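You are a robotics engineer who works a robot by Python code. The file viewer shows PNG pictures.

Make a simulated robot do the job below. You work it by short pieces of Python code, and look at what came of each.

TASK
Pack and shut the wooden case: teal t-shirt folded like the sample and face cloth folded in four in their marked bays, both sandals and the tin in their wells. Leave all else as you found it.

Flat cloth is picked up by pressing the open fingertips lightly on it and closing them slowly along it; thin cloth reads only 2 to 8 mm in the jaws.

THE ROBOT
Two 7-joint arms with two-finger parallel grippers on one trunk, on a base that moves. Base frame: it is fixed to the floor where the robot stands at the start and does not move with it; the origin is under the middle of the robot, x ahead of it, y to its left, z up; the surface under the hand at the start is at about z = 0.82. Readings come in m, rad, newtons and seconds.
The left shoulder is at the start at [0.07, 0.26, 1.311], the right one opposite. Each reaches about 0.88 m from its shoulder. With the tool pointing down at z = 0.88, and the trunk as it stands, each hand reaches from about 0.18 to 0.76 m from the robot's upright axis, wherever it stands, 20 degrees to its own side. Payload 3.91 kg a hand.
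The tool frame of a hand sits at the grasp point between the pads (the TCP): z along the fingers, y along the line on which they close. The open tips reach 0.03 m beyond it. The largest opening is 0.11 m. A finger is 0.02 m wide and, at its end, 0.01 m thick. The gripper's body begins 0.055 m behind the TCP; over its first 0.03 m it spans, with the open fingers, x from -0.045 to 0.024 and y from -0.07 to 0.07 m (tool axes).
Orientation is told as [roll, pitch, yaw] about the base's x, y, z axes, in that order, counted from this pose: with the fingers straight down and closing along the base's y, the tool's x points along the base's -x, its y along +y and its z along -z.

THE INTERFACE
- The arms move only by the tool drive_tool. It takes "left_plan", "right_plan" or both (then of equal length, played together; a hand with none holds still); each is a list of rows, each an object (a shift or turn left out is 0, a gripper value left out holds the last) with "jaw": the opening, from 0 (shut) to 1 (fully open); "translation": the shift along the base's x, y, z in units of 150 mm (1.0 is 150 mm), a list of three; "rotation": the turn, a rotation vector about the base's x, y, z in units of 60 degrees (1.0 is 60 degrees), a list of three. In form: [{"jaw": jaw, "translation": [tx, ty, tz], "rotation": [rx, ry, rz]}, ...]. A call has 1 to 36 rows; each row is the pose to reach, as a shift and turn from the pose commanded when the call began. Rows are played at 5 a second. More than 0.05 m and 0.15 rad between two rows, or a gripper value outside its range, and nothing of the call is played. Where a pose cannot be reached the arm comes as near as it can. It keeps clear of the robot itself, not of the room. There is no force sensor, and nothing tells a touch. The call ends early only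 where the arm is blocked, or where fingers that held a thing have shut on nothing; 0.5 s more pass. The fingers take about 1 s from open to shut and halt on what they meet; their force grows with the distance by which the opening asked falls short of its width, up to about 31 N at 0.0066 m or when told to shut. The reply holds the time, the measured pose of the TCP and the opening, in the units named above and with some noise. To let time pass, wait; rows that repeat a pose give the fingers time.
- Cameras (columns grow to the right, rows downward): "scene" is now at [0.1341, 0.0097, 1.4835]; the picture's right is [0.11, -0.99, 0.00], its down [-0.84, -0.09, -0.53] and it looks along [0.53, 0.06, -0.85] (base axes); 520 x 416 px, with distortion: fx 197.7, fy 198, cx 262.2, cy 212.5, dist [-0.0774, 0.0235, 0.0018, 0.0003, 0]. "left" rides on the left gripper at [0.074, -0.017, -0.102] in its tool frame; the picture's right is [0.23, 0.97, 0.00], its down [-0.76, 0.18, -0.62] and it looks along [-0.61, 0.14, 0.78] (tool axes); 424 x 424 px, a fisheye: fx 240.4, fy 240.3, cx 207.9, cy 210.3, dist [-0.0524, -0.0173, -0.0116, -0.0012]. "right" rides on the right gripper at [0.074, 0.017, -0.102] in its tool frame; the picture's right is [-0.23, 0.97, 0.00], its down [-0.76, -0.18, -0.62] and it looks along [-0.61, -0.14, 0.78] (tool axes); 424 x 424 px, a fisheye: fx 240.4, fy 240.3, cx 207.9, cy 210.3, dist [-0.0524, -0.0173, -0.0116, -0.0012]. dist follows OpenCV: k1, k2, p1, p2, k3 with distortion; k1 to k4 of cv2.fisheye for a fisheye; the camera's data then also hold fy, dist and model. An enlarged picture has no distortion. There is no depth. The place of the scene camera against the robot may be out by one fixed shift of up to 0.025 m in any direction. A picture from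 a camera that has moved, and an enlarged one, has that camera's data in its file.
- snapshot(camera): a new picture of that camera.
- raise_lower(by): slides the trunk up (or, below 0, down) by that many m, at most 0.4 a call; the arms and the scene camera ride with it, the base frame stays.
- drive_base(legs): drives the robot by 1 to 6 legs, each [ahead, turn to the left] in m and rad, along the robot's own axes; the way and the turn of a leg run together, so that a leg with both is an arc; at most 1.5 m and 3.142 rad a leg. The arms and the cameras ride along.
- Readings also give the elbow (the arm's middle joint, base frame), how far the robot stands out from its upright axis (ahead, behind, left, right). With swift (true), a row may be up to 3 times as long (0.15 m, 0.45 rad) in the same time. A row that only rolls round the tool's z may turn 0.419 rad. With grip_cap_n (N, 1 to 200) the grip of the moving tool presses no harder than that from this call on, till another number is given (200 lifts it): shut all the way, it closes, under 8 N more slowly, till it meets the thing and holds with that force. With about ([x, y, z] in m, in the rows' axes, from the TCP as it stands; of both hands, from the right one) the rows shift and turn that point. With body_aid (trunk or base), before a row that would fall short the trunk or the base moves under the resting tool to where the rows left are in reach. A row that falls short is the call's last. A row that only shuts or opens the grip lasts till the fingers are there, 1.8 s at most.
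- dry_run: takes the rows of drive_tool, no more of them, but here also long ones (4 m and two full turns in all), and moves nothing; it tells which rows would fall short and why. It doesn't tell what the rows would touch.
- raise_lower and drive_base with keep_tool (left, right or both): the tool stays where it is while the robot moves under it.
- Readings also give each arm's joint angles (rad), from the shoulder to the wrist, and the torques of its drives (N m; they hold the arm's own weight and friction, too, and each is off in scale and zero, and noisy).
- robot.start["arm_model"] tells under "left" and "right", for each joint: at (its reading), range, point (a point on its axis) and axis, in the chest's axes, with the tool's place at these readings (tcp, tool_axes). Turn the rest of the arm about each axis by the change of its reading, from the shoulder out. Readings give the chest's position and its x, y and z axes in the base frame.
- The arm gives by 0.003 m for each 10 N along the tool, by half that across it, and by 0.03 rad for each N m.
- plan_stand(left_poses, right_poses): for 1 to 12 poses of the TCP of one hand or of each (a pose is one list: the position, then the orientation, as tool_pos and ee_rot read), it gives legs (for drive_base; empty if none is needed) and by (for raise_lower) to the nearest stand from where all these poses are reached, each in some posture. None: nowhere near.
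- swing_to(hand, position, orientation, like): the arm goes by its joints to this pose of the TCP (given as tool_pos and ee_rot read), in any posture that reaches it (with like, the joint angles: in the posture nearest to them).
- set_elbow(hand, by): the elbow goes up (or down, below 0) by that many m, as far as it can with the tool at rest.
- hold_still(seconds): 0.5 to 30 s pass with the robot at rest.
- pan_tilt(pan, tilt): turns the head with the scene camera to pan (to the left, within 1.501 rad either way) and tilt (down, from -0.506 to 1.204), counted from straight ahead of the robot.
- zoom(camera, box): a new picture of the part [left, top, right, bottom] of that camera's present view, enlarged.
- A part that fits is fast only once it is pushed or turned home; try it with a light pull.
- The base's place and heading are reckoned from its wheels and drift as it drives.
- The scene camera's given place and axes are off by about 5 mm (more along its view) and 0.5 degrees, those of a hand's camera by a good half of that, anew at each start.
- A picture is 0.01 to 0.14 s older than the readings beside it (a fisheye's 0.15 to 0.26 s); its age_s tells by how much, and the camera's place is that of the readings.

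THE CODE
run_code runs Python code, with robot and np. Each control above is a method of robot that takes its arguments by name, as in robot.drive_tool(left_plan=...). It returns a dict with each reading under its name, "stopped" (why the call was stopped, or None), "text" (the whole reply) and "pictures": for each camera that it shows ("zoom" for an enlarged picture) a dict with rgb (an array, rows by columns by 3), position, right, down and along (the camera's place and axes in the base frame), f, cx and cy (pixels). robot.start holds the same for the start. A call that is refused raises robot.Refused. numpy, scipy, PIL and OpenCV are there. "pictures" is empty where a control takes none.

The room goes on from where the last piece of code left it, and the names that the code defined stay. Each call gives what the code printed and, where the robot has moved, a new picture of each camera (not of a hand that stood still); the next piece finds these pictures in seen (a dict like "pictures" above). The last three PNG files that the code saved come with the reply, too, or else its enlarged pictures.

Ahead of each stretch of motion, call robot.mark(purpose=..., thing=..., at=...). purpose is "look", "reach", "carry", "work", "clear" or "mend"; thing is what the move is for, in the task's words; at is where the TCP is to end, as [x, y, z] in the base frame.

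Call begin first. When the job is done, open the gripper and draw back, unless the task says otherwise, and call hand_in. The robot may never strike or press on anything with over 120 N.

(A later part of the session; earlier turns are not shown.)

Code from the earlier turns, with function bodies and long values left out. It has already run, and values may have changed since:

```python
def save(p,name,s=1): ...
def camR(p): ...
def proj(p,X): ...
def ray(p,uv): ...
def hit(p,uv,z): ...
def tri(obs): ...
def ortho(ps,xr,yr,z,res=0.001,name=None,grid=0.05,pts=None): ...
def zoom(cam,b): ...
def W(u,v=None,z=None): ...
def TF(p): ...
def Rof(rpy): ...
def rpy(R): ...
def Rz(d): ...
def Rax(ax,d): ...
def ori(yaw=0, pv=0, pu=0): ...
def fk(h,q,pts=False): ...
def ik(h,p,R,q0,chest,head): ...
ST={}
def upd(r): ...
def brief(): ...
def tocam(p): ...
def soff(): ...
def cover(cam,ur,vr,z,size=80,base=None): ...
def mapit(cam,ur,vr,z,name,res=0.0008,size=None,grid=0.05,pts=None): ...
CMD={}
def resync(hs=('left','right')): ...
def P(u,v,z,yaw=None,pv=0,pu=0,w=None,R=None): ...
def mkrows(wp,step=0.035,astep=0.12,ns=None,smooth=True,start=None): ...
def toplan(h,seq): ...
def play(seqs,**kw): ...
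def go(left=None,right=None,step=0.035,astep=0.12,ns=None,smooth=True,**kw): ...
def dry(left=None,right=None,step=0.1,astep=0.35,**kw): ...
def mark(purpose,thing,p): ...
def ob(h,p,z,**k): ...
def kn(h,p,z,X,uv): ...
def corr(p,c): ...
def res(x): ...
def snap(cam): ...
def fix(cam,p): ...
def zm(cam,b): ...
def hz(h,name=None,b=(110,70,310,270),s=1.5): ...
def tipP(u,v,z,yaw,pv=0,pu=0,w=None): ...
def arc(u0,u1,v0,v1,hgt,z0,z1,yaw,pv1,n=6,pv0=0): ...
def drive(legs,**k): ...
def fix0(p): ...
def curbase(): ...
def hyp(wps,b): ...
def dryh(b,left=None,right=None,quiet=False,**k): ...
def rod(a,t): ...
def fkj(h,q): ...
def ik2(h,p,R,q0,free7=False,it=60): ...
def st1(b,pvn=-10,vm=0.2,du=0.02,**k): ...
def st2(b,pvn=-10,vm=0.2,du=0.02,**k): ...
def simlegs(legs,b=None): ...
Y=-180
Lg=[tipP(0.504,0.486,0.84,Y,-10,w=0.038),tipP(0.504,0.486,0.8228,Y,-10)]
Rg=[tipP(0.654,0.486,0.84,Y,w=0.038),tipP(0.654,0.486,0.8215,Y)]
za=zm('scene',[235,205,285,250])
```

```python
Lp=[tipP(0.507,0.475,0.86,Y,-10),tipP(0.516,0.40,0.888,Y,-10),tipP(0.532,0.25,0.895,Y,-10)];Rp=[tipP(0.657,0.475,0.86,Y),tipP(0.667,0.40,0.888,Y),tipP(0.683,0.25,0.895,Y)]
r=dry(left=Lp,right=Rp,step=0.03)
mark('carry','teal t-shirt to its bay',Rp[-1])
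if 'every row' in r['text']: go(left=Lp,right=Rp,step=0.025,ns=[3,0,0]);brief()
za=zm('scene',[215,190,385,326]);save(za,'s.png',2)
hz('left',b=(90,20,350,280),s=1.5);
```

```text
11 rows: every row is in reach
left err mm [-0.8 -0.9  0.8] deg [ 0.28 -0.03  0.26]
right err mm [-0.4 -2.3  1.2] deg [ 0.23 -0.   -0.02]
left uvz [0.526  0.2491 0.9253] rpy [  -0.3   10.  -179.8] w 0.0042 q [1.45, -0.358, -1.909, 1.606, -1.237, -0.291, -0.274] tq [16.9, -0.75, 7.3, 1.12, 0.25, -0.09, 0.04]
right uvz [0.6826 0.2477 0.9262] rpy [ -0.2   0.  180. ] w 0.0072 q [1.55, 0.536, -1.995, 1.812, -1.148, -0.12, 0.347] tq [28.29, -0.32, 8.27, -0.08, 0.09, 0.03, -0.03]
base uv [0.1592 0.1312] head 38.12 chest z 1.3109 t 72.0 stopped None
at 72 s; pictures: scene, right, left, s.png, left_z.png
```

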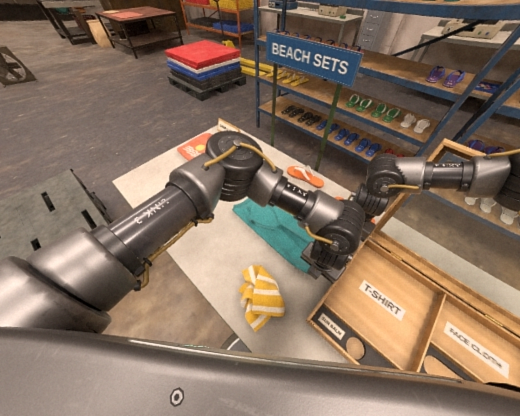

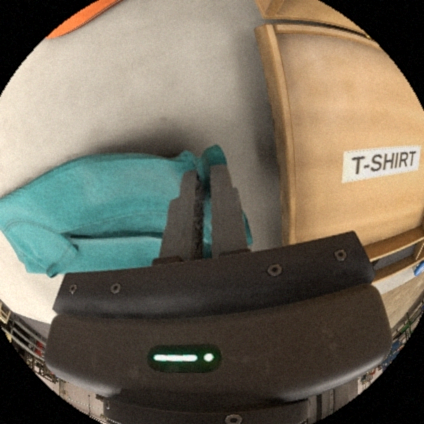

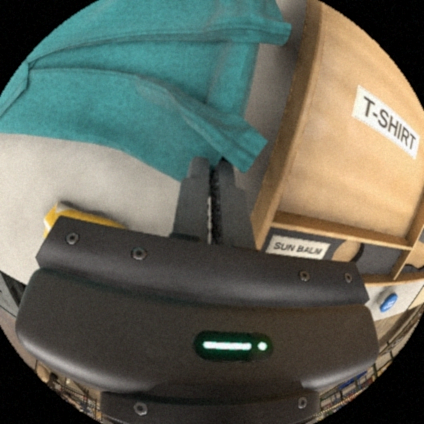

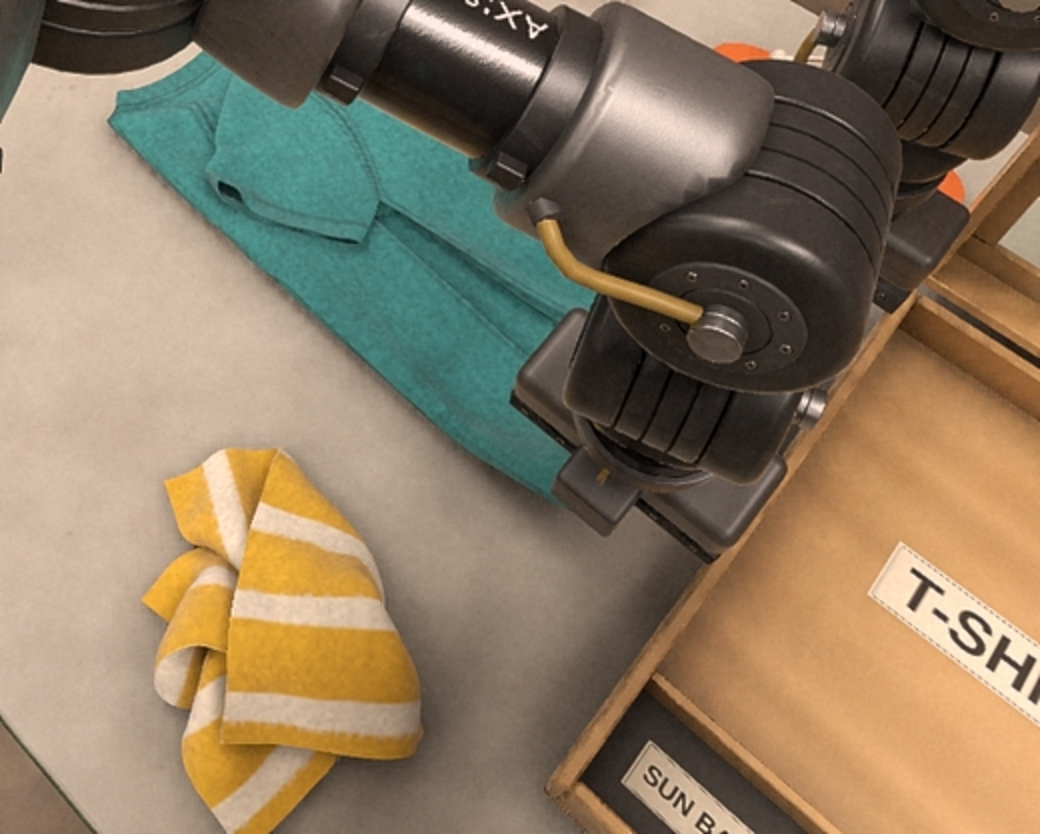

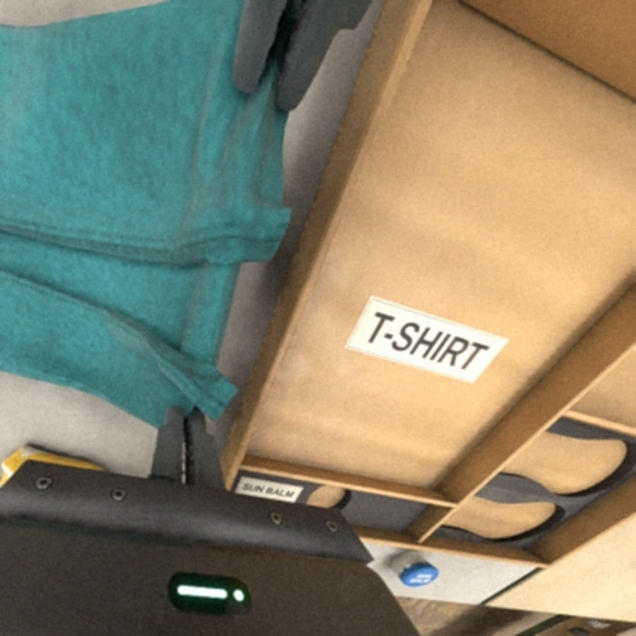

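```python
mark('carry','teal t-shirt to its bay',[0.70,0.075,0.93])
drive([[0,np.radians(-32)]],keep_tool='both');brief()
Lp=[tipP(0.54,0.20,0.905,Y,-10),tipP(0.55,0.075,0.902,Y,-10)];Rp=[tipP(0.691,0.20,0.905,Y),tipP(0.701,0.075,0.902,Y)]
r=dry(left=Lp,right=Rp,step=0.03)
if 'every row' in r['text']: go(left=Lp,right=Rp,step=0.022);brief()
za=zm('scene',[150,170,350,330]);save(za,'s.png',2)
hz('left',b=(90,20,350,280),s=1.5);
```

```text
left uvz [0.5255 0.2525 0.9255] rpy [  -0.1   10.1 -179.4] w 0.0042 q [1.466, 0.115, -1.972, 2.129, -1.33, -0.471, 0.339] tq [18.98, 0.04, 6.27, 2.03, -0.09, -0.04, 0.16]
right uvz [0.6821 0.2529 0.9256] rpy [   0.     0.  -179.6] w 0.0072 q [1.513, -0.278, -2.039, 1.009, -1.152, 0.187, -0.124] tq [31.0, -1.27, 6.93, -2.39, 0.26, -0.1, 0.04]
base uv [0.1583 0.1327] head 6.43 chest z 1.3134 t 77.4 stopped None
7 rows: every row is in reach
left err mm [ 0.3 -1.  -0. ] deg [ 0.   -0.08  0.21]
right err mm [ 0.1 -0.1 -0.1] deg [ 0.    0.11 -0.02]
left uvz [0.5451 0.074  0.9315] rpy [   0.    10.1 -179.8] w 0.0042 q [1.524, -0.351, -1.976, 1.653, -1.244, -0.244, 0.326] tq [17.18, 0.14, 6.63, 0.93, 0.08, -0.23, 0.06]
right uvz [0.7011 0.0749 0.9319] rpy [  0.   -0.1 180. ] w 0.0072 q [1.566, 0.208, -2.014, 1.515, -1.127, 0.019, -0.143] tq [32.19, -0.14, 8.59, -1.33, 0.1, -0.05, 0.02]
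base uv [0.1583 0.1327] head 6.43 chest z 1.3137 t 80.6 stopped None
at 81 s; pictures: scene, right, left, s.png, left_z.png
```

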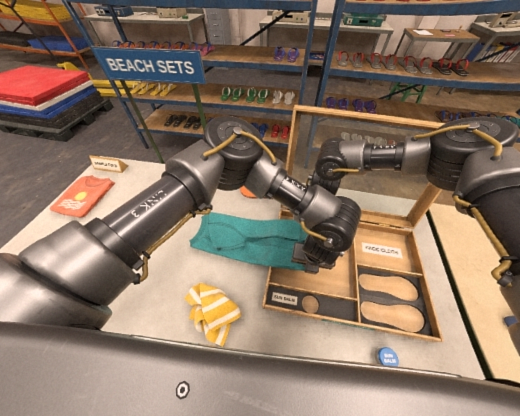

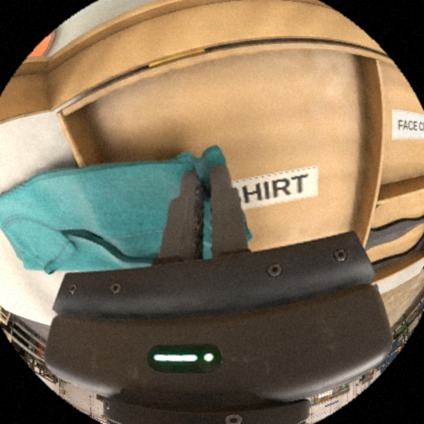

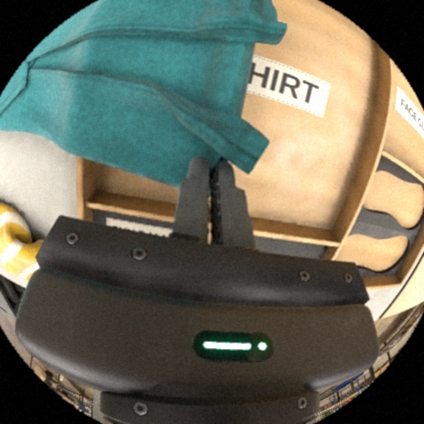

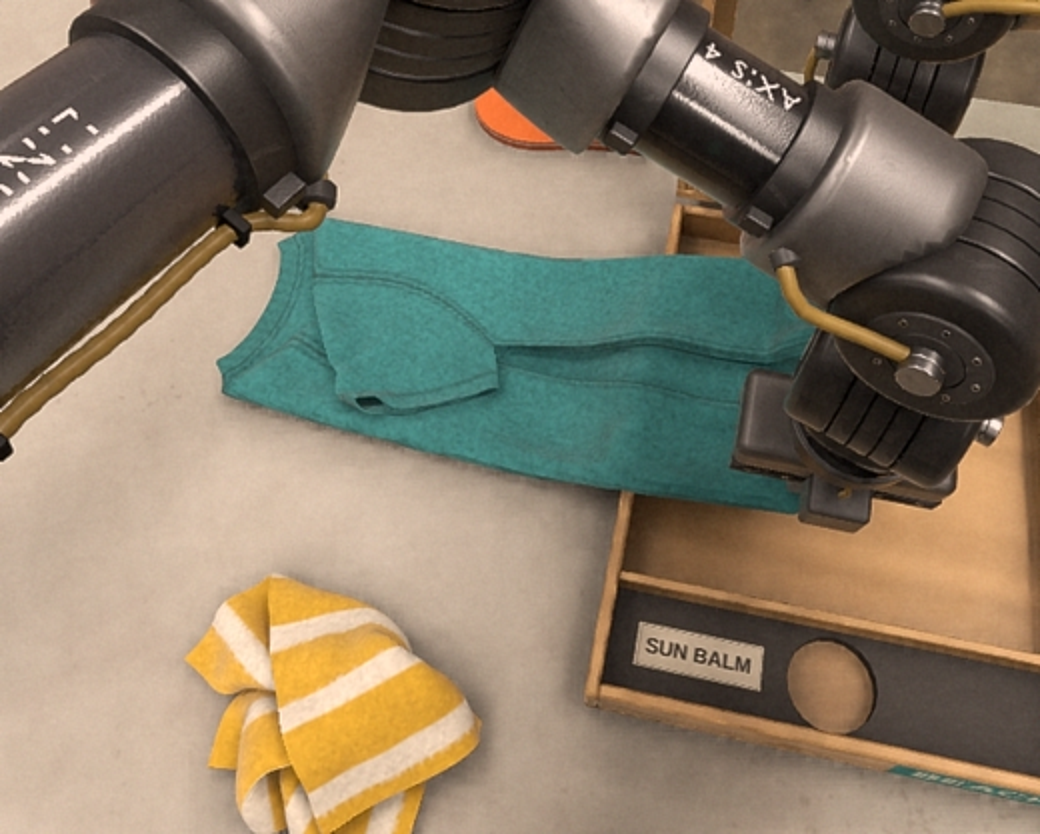

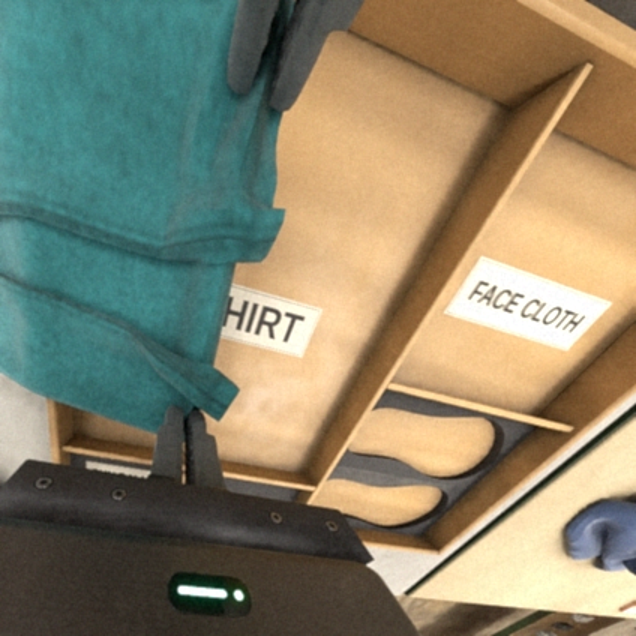

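```python
drive([[0,np.radians(-21)]],keep_tool='both');brief()
Cs=mapit('scene',(0.38,0.88),(-0.36,0.24),0.858,'c1.png',0.0007,grid=0.02)
Cr=mapit('right',(0.38,0.88),(-0.36,0.24),0.858,'mr.png',0.0007,size=150,grid=0.02)
Cl=mapit('left',(0.38,0.88),(-0.36,0.24),0.858,'ml.png',0.0007,size=150,grid=0.02)
print(Cs[0]['position'],Cr[0]['position'],Cl[0]['position'])
```

```text
left uvz [0.545  0.0762 0.9314] rpy [   0.    10.  -179.8] w 0.0042 q [1.538, -0.038, -2.016, 2.004, -1.295, -0.344, 0.719] tq [18.25, -0.08, 5.86, 1.73, -0.18, -0.09, 0.06]
right uvz [0.7015 0.0784 0.9315] rpy [   0.     0.2 -179.7] w 0.0072 q [1.538, -0.354, -2.114, 0.923, -1.112, 0.281, -0.468] tq [31.49, 0.03, 6.51, -2.89, 0.24, -0.07, 0.01]
base uv [0.159  0.1333] head -14.08 chest z 1.3131 t 84.8 stopped None
[0.2974 0.1104 1.5077] [0.7798 0.0602 1.0341] [0.6004 0.094  1.0455]
at 85 s; pictures: scene, right, c1.png, mr.png, ml.png
```

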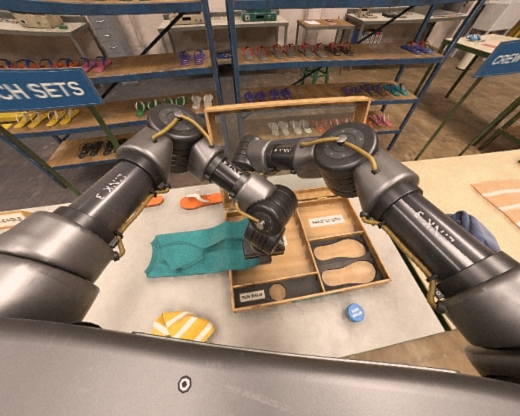

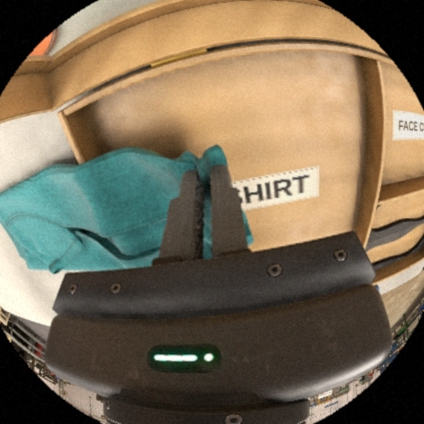

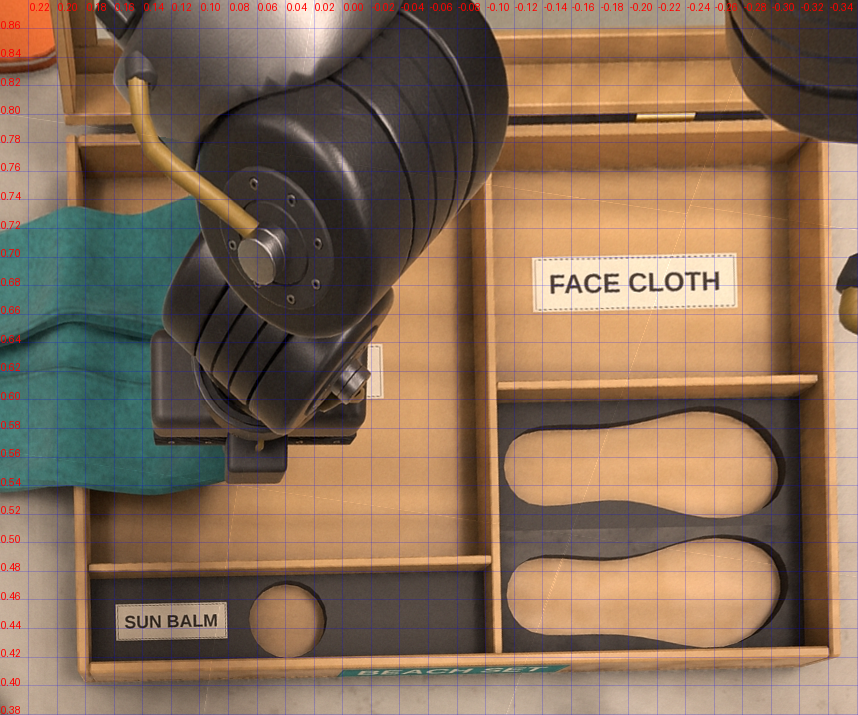

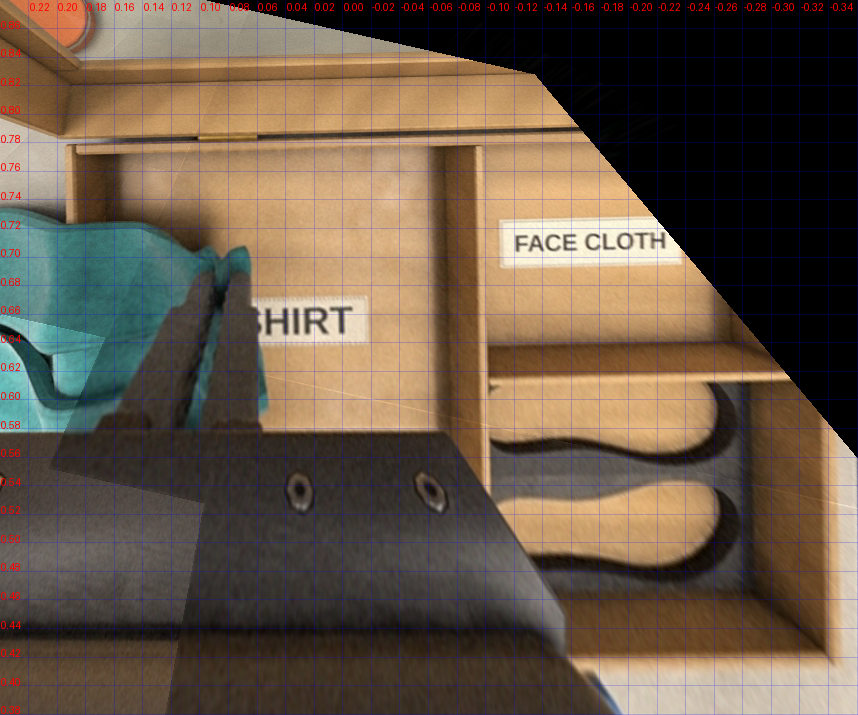

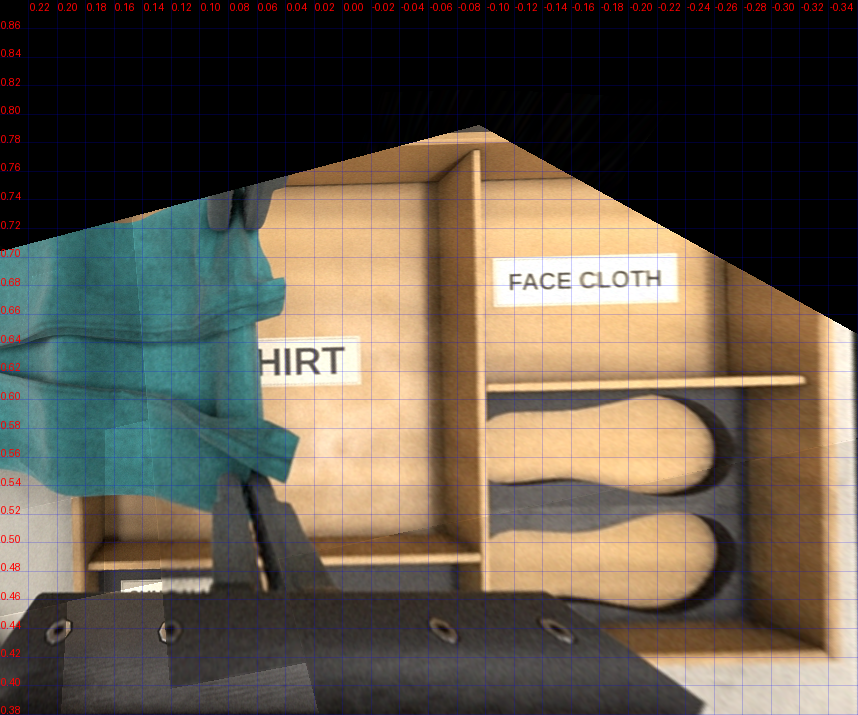

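```python
Lp=[tipP(0.552,0.01,0.885,Y,-10),tipP(0.553,-0.030,0.858,Y,-10),tipP(0.553,-0.031,0.838,Y,-10),tipP(0.553,-0.031,0.829,Y,-10)]
Rp=[tipP(0.703,0.012,0.885,Y),tipP(0.7045,-0.028,0.858,Y),tipP(0.7045,-0.029,0.838,Y),tipP(0.7045,-0.029,0.828,Y)]
Lo=[tipP(0.553,-0.047,0.829,Y,-10,w=0.038),tipP(0.553,-0.047,0.87,Y,-10)];Ro=[tipP(0.7045,-0.044,0.828,Y,w=0.038),tipP(0.7045,-0.044,0.87,Y)]
r=dry(left=Lp+Lo,right=Rp+Ro,step=0.03)
mark('carry','teal t-shirt into its bay',Rp[-1])
if 'every row' in r['text']: go(left=Lp,right=Rp,step=0.022,ns=[0,0,2,2]);brief()
hz('left',b=(90,20,350,280),s=1.5);hz('right',b=(110,70,310,270),s=1.5);
```

```text
10 rows: every row is in reach
left err mm [-0.1 -0.   2.6] deg [-0.11 -0.2   0.19]
right err mm [-0.3  0.   2.9] deg [-0.12 -0.29 -0.19]
left uvz [ 0.5477 -0.031   0.8611] rpy [   0.1   10.2 -179.8] w 0.0042 q [1.386, -0.281, -2.077, 1.47, -1.182, -0.291, 0.461] tq [16.41, -1.56, 5.32, 0.81, 0.24, 0.2, 0.11]
right uvz [ 0.7042 -0.029   0.8609] rpy [  0.1   0.3 179.8] w 0.0072 q [1.435, -0.147, -2.185, 0.974, -0.991, 0.197, -0.59] tq [28.78, -1.62, 5.53, -2.06, 0.38, -0.05, 0.06]
base uv [0.159  0.1333] head -14.08 chest z 1.3125 t 87.5 stopped None
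at 87 s; pictures: scene, right, left, left_z.png, right_z.png
```

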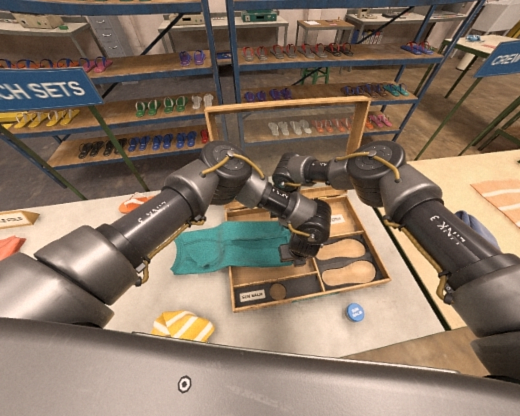

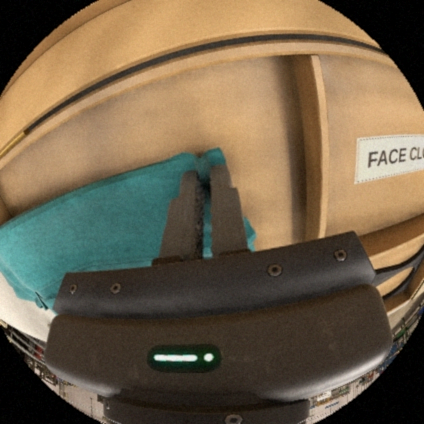

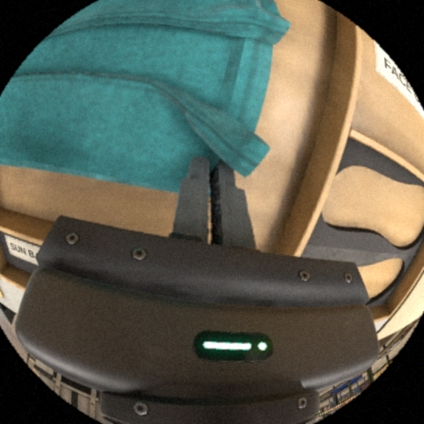

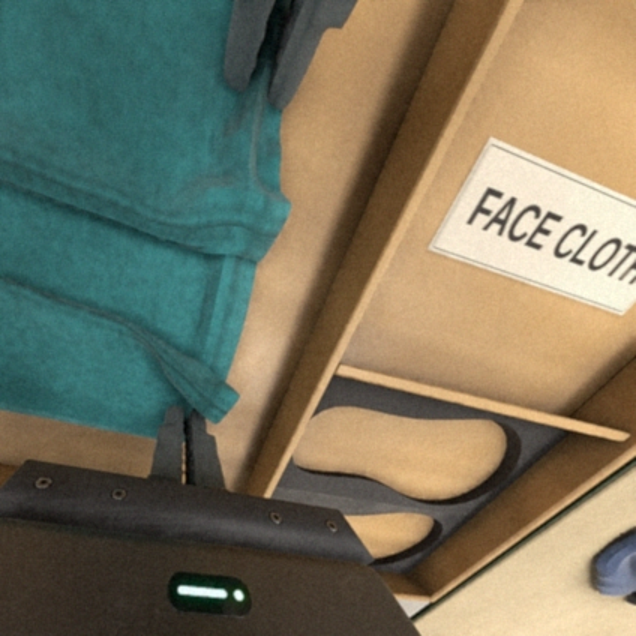

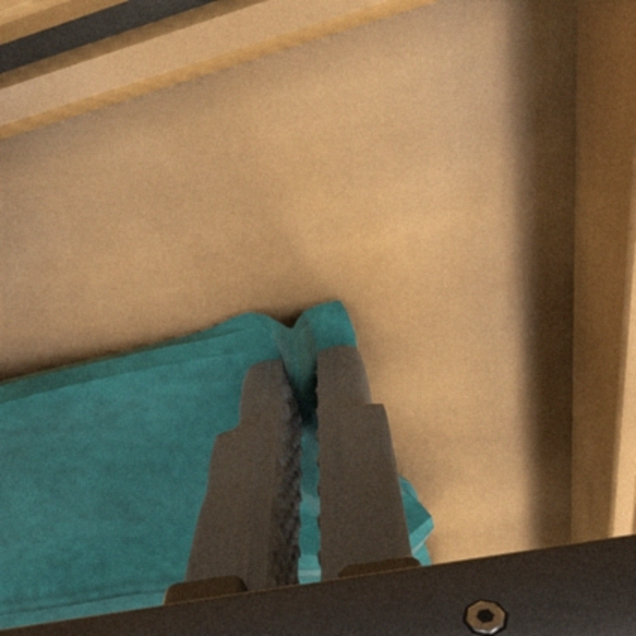

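```python
Lo=[tipP(0.553,-0.048,0.8300,Y,-10,w=0.039),tipP(0.553,-0.048,0.8302,Y,-10),tipP(0.551,-0.04,0.865,Y,-10),tipP(0.548,0.06,0.905,Y,-10,w=0.036)]
Ro=[tipP(0.7045,-0.045,0.829,Y,w=0.039),tipP(0.7045,-0.045,0.8292,Y),tipP(0.703,-0.038,0.865,Y),tipP(0.699,0.06,0.905,Y,w=0.036)]
mark('clear','teal t-shirt hem',Ro[-1])
go(left=Lo,right=Ro,ns=[7,1,2,4],smooth=False);brief()
Cr=mapit('right',(0.48,0.8),(-0.12,0.24),0.831,'mr.png',0.0005,size=150,grid=0.02)
Cl=mapit('left',(0.48,0.8),(-0.12,0.24),0.831,'ml.png',0.0005,size=150,grid=0.02)
M=mapit('scene',(0.42,0.8),(-0.14,0.5),0.828,'ms.png',0.0006,grid=0.02)
```

```text
left err mm [0.2 0.7 0.4] deg [-0.11 -0.2   0.19]
right err mm [0.3 0.4 0.5] deg [ 0.11 -0.23 -0.19]
left uvz [0.543  0.0607 0.9349] rpy [   0.1   10.2 -179.8] w 0.0357 q [1.604, -0.103, -2.07, 1.981, -1.211, -0.295, 0.74] tq [18.25, 0.19, 6.2, 0.8, -0.19, -0.06, 0.0]
right uvz [0.6993 0.0604 0.9355] rpy [ -0.1   0.2 179.8] w 0.0365 q [1.552, -0.29, -2.073, 1.007, -1.127, 0.239, -0.457] tq [30.79, 0.51, 6.59, -3.06, 0.23, -0.06, -0.02]
base uv [0.159  0.1333] head -14.08 chest z 1.3108 t 90.7 stopped None
at 91 s; pictures: scene, right, left, mr.png, ml.png, ms.png
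```

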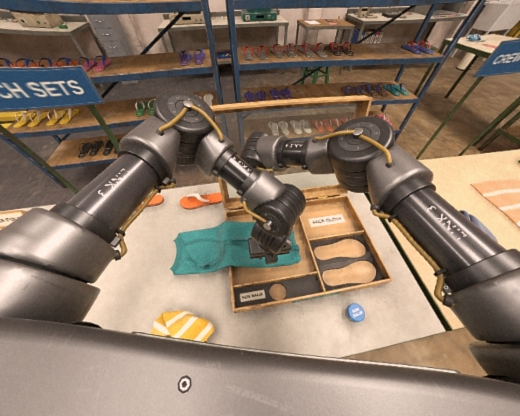

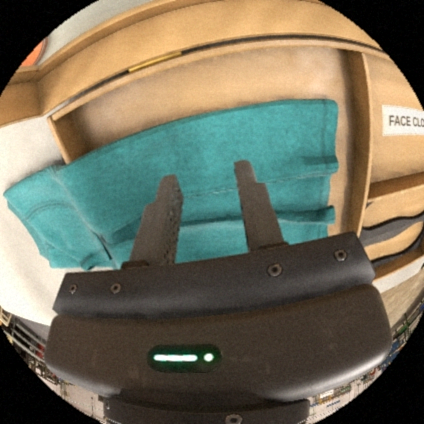

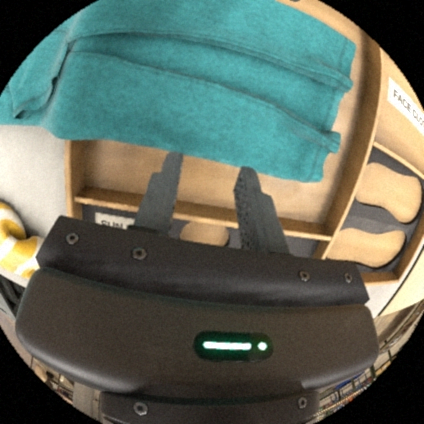

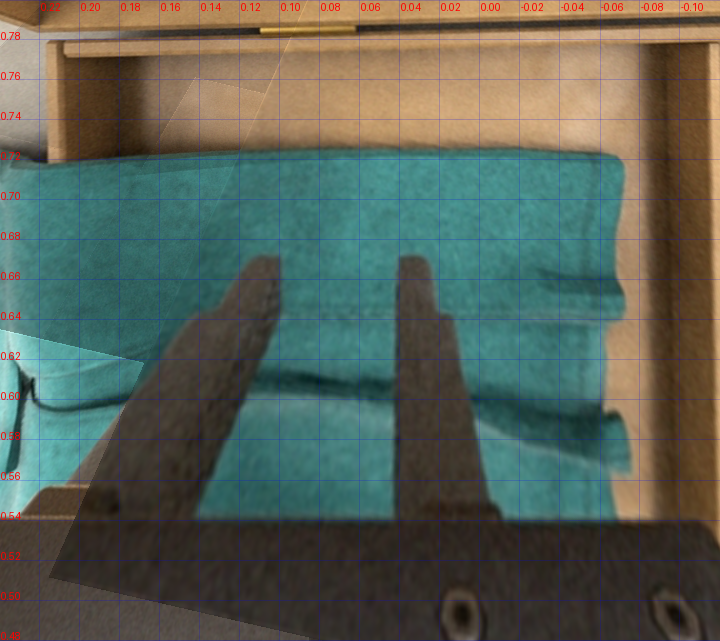

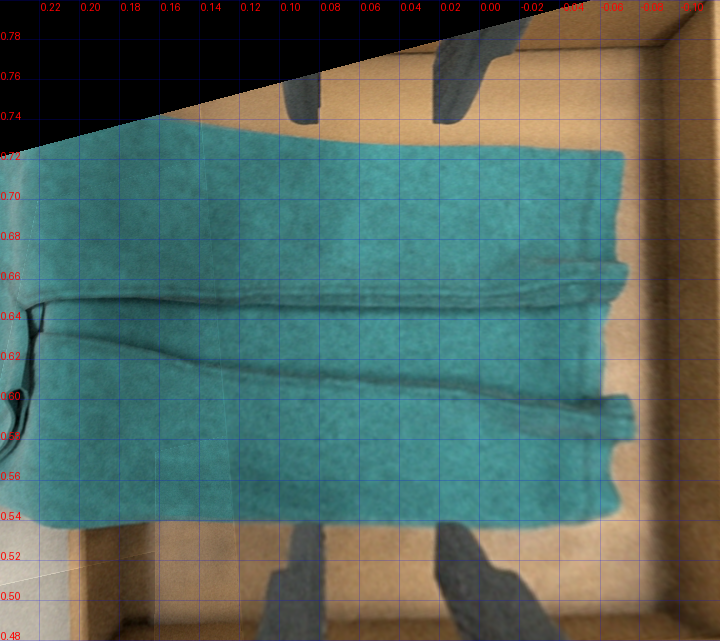

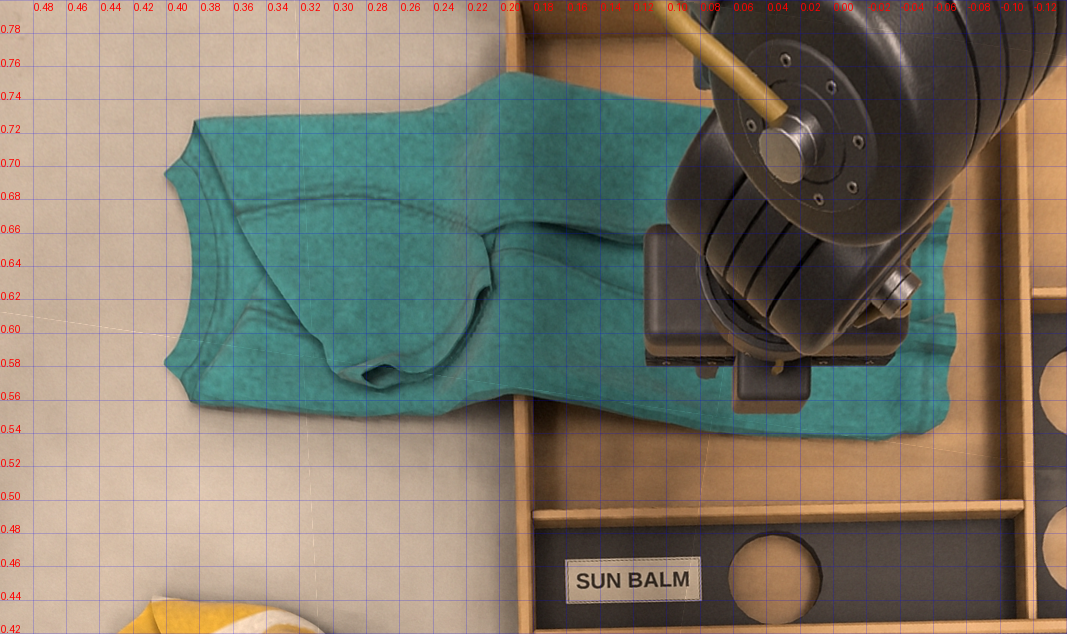

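```python
zl=zm('scene',[195,85,395,245]);save(zl,'l.png',2)
def hitplane(p,uv,n,d):
    r=ray(p,uv);o=p['position'];n=np.array(n,float);return o+r*((d-o@n)/(r@n))[:,None]
PV=-14
def fold_pts(un,uf,vz,pus):
    return [tipP(un,v,z,Y,PV,pu) for (v,z),pu in zip(vz,pus)],[tipP(uf,v,z,Y,0,pu) for (v,z),pu in zip(vz,pus)]
for ph,vt in ((20,0.16),(23,0.17),(23,0.14)):
    L,Rr=fold_pts(0.572,0.707,[(0.37,0.9),(0.372,0.822),(0.356,0.822),(0.345,0.92),(0.30,1.0),(0.23,1.04),(vt,1.045)],[-3,-3,-3,0,0,0,0])
    dryh((0.159,0.133,ph),L,Rr)
for ph,vt in ((-8,0.16),(-8,0.14),(-12,0.14),(-5,0.17)):
    L,Rr=fold_pts(0.567,0.702,[(vt,1.045),(0.09,1.015),(0.025,0.96),(-0.02,0.9),(-0.032,0.845)],[0,0,0,0,0])
    dryh((0.159,0.133,ph),L,Rr)
```

```text
(0.159, 0.133, 20) 13 rows: right hand would fall short: row 3, 4, 5 (row 3: joint 2, 3 at its end; short by 0.03 m and 0.017 rad; another posture of the arm reaches the last pose)
(0.159, 0.133, 23) 12 rows: every row is in reach
(0.159, 0.133, 23) 13 rows: every row is in reach
(0.159, 0.133, -8) 10 rows: every row is in reach
(0.159, 0.133, -8) 9 rows: every row is in reach
(0.159, 0.133, -12) 9 rows: every row is in reach
(0.159, 0.133, -5) 10 rows: every row is in reach
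at 91 s; pictures: scene, l.png
```

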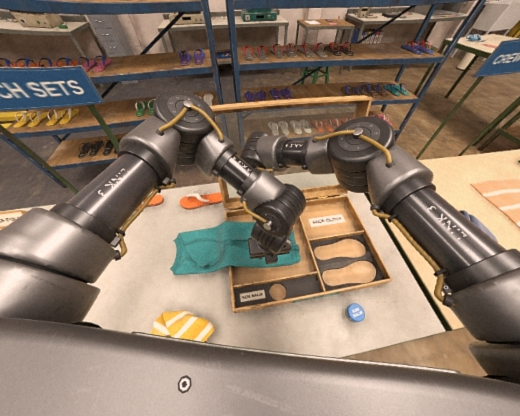

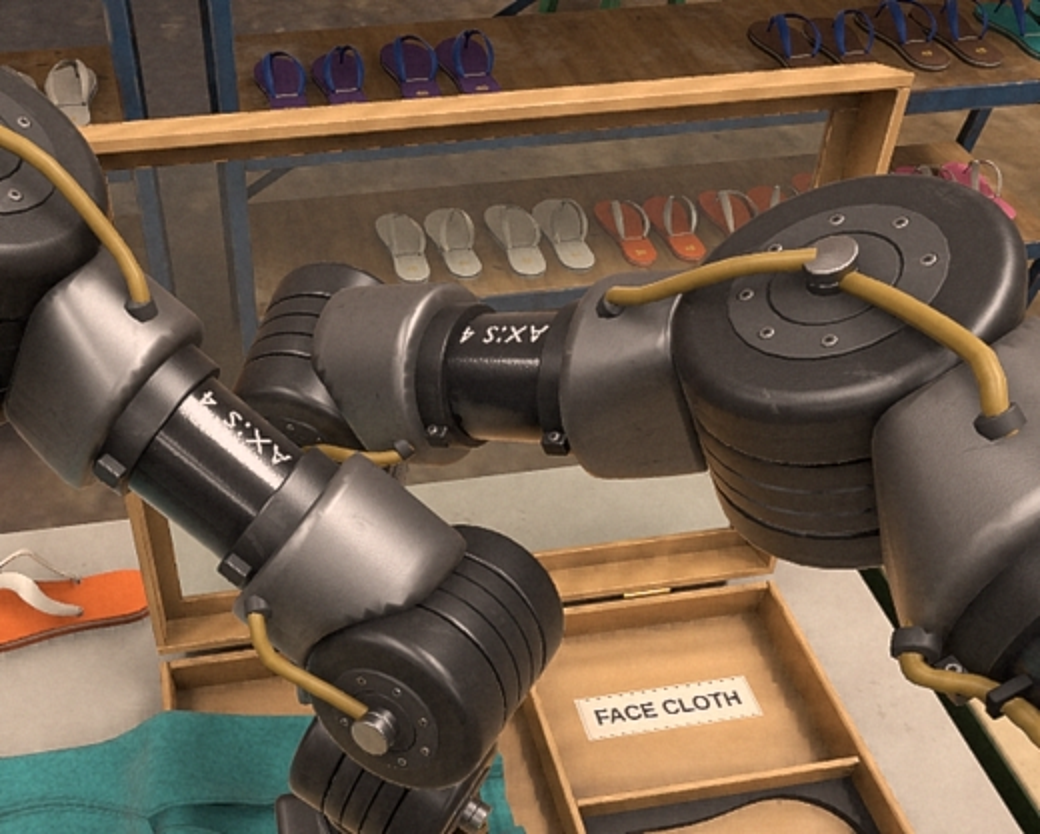

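```python
print(hitplane(zl,[[456,36.5],[387,285]],[0,1,0],-0.336))
cb=curbase();print(cb)
bg=(cb[0],cb[1],25)
L,Rr=fold_pts(0.572,0.707,[(0.372,0.90)],[-3])
Lw=hyp(L,bg);Rw=hyp(Rr,bg);print(Lw[0][0],Rw[0][0])
r=dry(left=Lw,right=Rw)
```

```text
[[ 0.8982 -0.336   1.226 ]
 [ 0.7973 -0.336   0.8712]]
(np.float64(0.15907642816055745), np.float64(0.13051934723894), np.float64(-14.112069961789976))
[0.6271 0.0632 0.9291] [ 0.7375 -0.0265  0.93  ]
2 rows: every row is in reach
at 91 s; pictures: scene
```

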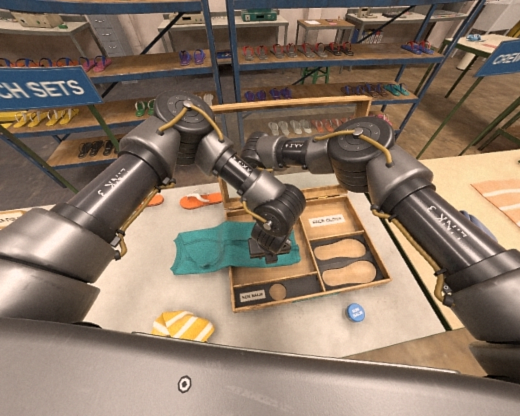

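```python
mark('reach','teal t-shirt shoulders',[0.707,0.372,0.9])
drive([[0,np.radians(39)]])
L,Rr=fold_pts(0.568,0.705,[(0.372,0.868)],[-3])
L=[(L[0][0],L[0][1],0.034/0.11)];Rr=[(Rr[0][0],Rr[0][1],0.034/0.11)]
r=dry(left=L,right=Rr,step=0.03)
if 'every row' in r['text']: go(left=L,right=Rr);brief()
Cr=mapit('right',(0.52,0.78),(0.2,0.46),0.826,'mr.png',0.0004,size=150,grid=0.02)
Cl=mapit('left',(0.52,0.78),(0.2,0.46),0.826,'ml.png',0.0004,size=150,grid=0.02)
M=mapit('scene',(0.42,0.8),(-0.14,0.5),0.828,'ms.png',0.0006,grid=0.02)
```

```text
4 rows: every row is in reach
left err mm [-0.1  1.1  0.2] deg [ 0.   -0.23 -0.25]
right err mm [-0.5  1.   0.1] deg [ 0.02 -0.   -0.02]
left uvz [0.5607 0.3746 0.8973] rpy [   3.1   14.2 -179.5] w 0.0357 q [1.564, 0.15, -2.183, 1.85, -0.836, -0.382, -0.37] tq [20.34, 0.07, 6.23, 0.83, 0.35, -0.21, 0.08]
right uvz [0.7045 0.3746 0.8981] rpy [  3.   0. 180.] w 0.0334 q [1.405, -0.342, -2.157, 0.508, -1.208, 0.361, -0.197] tq [32.56, -3.57, 3.81, -3.89, 0.09, 0.05, -0.02]
base uv [0.1587 0.1319] head 23.79 chest z 1.311 t 95.6 stopped None
at 96 s; pictures: scene, right, left, mr.png, ml.png, ms.png
```

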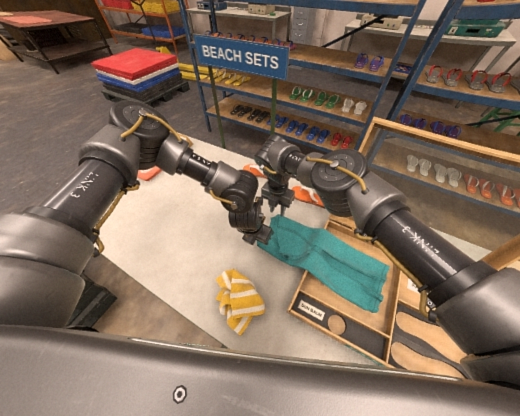

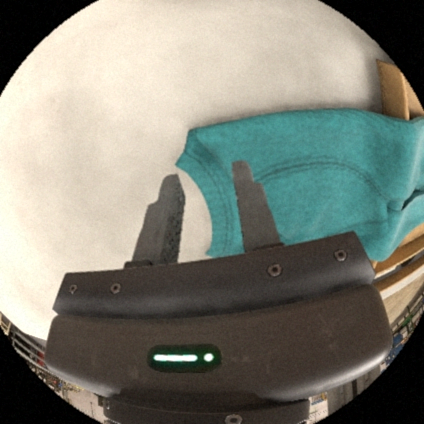

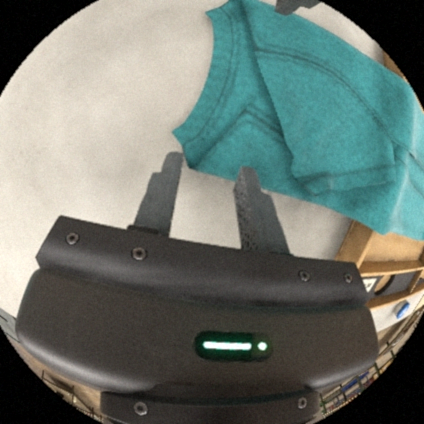

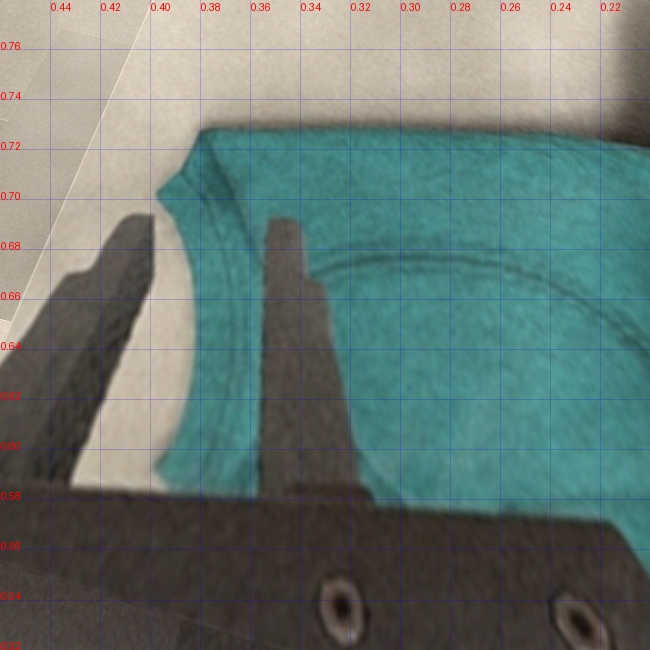

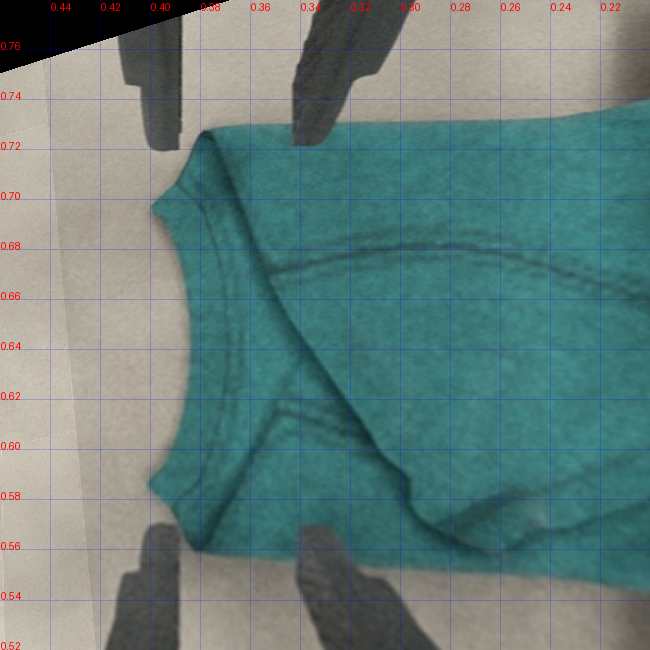

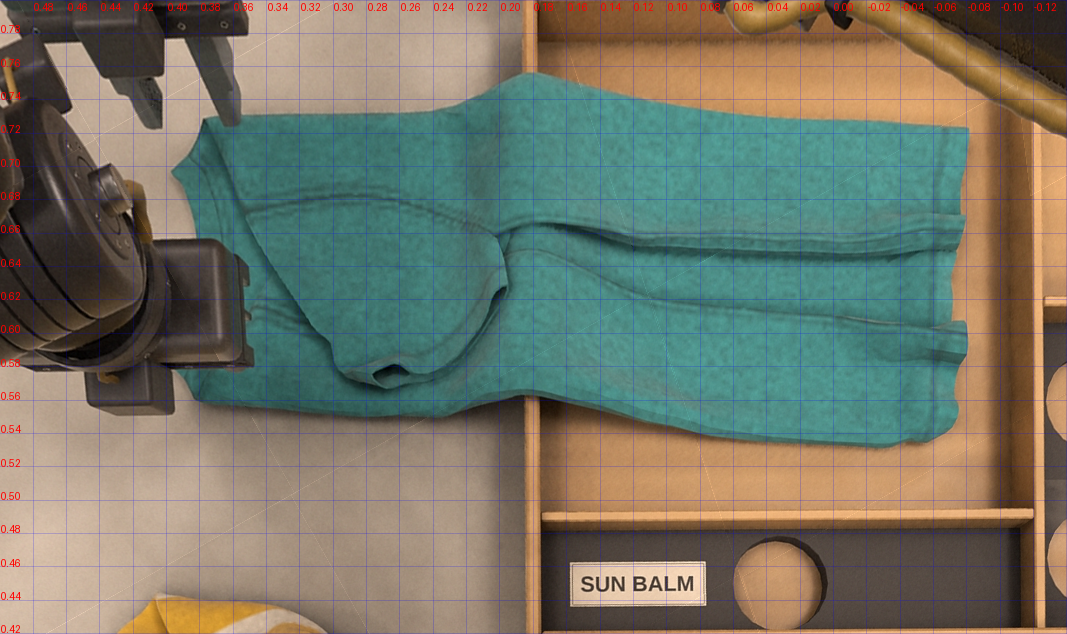

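```python
Lg=[tipP(0.578,0.362,0.84,Y,PV,-2.5),tipP(0.578,0.362,0.8228,Y,PV,-2.5)];Rg=[tipP(0.708,0.362,0.84,Y,0,-2.5),tipP(0.708,0.362,0.8208,Y,0,-2.5)]
r=dry(left=Lg,right=Rg,step=0.02)
if 'every row' in r['text']:
    mark('reach','teal t-shirt shoulders',Rg[-1])
    go(left=Lg,right=Rg,ns=[2,3]);brief()
    el=TF(ST['left_tool_pos'])[2]-CMD['left'][0][2];er=TF(ST['right_tool_pos'])[2]-CMD['right'][0][2]
    if 0.0015<el<0.0045 and 0.0015<er<0.0045:
        mark('work','teal t-shirt: pinch shoulders',[0.708,0.348,0.852])
        go(left=[tipP(0.578,0.3485,0.8232,Y,PV,-1,w=0),tipP(0.578,0.3485,0.8232,Y,PV,-1)],right=[tipP(0.708,0.3485,0.8215,Y,0,-1,w=0),tipP(0.708,0.3485,0.8215,Y,0,-1)],ns=[8,1],smooth=False);brief()
    hz('left',b=(130,30,330,230));hz('right');
```

```text
3 rows: every row is in reach
left err mm [-0.7 -0.4  2.4] deg [-0.39 -0.11 -0.22]
right err mm [-0.9  1.5  2.1] deg [-0.08  0.29 -0.02]
left uvz [0.57   0.3629 0.8543] rpy [   3.    14.1 -179.5] w 0.0329 q [1.466, 0.103, -2.204, 1.716, -0.791, -0.393, -0.443] tq [18.66, 1.12, 4.59, 1.12, -0.01, -0.01, 0.05]
right uvz [0.7071 0.3649 0.8529] rpy [  2.6  -0.3 180. ] w 0.0334 q [1.314, -0.374, -2.337, 0.408, -1.082, 0.476, -0.169] tq [30.97, -3.64, 2.91, -3.49, 0.14, -0.02, 0.04]
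base uv [0.1587 0.1319] head 23.79 chest z 1.3106 t 97.2 stopped None
left err mm [-0.2  0.9  2.8] deg [-0.06 -0.38 -0.28]
right err mm [-1.5  2.1  2. ] deg [-0.2   0.11  0.21]
left uvz [0.5706 0.3499 0.8551] rpy [  1.1  14.4 180. ] w 0.0044 q [1.464, 0.052, -2.197, 1.709, -0.84, -0.414, -0.393] tq [17.56, -0.05, 4.7, 1.35, 0.38, 0.15, 0.12]
right uvz [0.7065 0.3511 0.8535] rpy [   1.2   -0.1 -179.8] w 0.0034 q [1.354, -0.236, -2.136, 0.651, -1.1, 0.258, -0.15] tq [31.82, -1.96, 4.6, -2.71, -0.09, -0.22, 0.07]
base uv [0.1587 0.1319] head 23.79 chest z 1.3105 t 99.2 stopped None
at 99 s; pictures: scene, right, left, left_z.png, right_z.png
```

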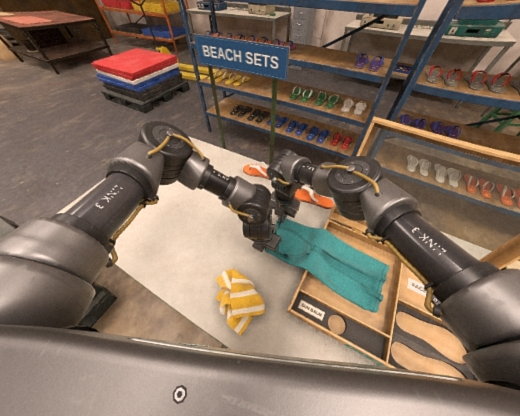

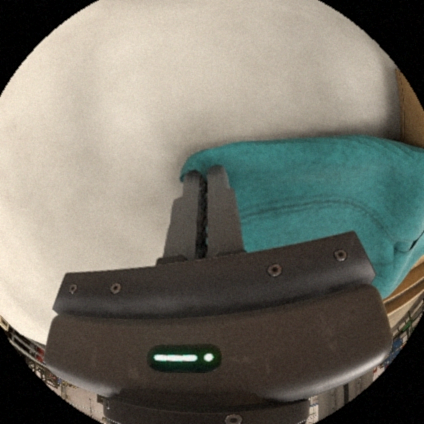

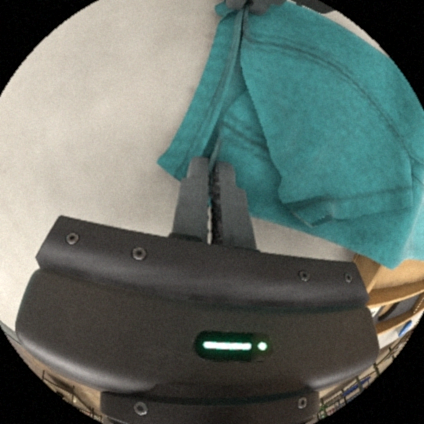

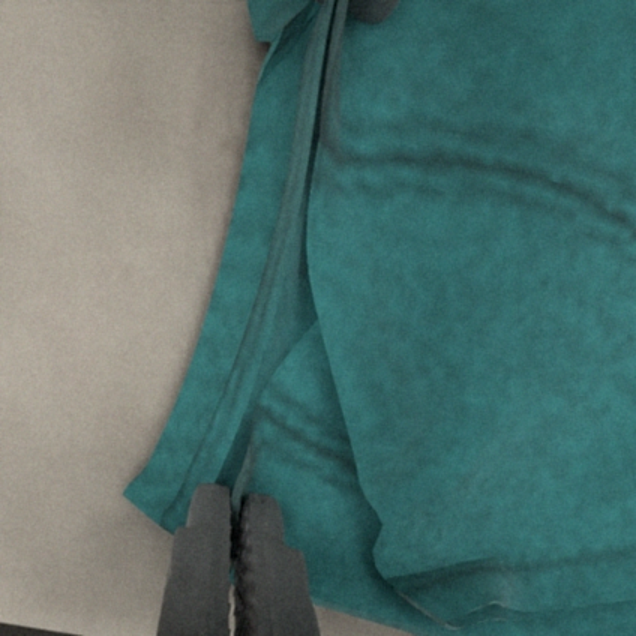

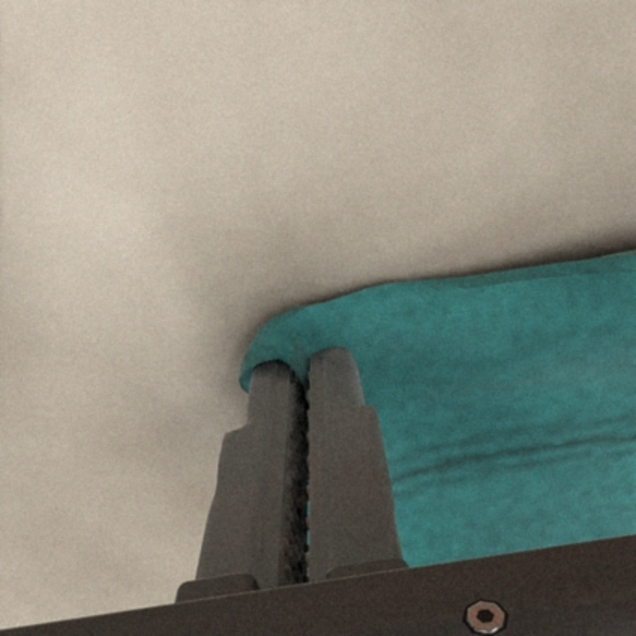

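```python
vz=[(0.345,0.87),(0.335,0.93),(0.295,0.995),(0.23,1.032),(0.16,1.04)];du=[0,-0.001,-0.003,-0.005,-0.007]
L=[tipP(0.578+d,v,z,Y,PV,0) for (v,z),d in zip(vz,du)];Rr=[tipP(0.708+d,v,z,Y,0,0) for (v,z),d in zip(vz,du)]
r=dry(left=L,right=Rr,step=0.03)
mark('work','teal t-shirt: fold in half',Rr[-1])
if 'every row' in r['text']: go(left=L,right=Rr,step=0.025);brief()
za=zm('scene',[240,170,420,350]);save(za,'s.png',2)
hz('left',b=(90,20,350,280),s=1.5);hz('right',b=(90,20,350,280),s=1.5);
```

```text
14 rows: every row is in reach
left err mm [-0.5  0.7 -0.1] deg [-0.11  0.02 -0.33]
right err mm [-0.4  1.   0.1] deg [-0.11  0.17  0.1 ]
left uvz [0.5633 0.1607 1.069 ] rpy [  0.1  14.  179.7] w 0.0044 q [1.906, -0.368, -1.826, 1.773, -1.178, -0.01, 0.157] tq [16.81, 5.27, 6.69, -1.3, 0.07, -0.1, 0.11]
right uvz [0.7006 0.161  1.0701] rpy [   0.1   -0.2 -179.9] w 0.0032 q [1.881, 0.438, -1.984, 1.859, -1.227, 0.195, 0.237] tq [29.32, -1.86, 9.05, -2.33, 0.08, -0.09, 0.04]
base uv [0.1587 0.1319] head 23.79 chest z 1.311 t 103.5 stopped None
at 104 s; pictures: scene, right, left, s.png, left_z.png, right_z.png
```

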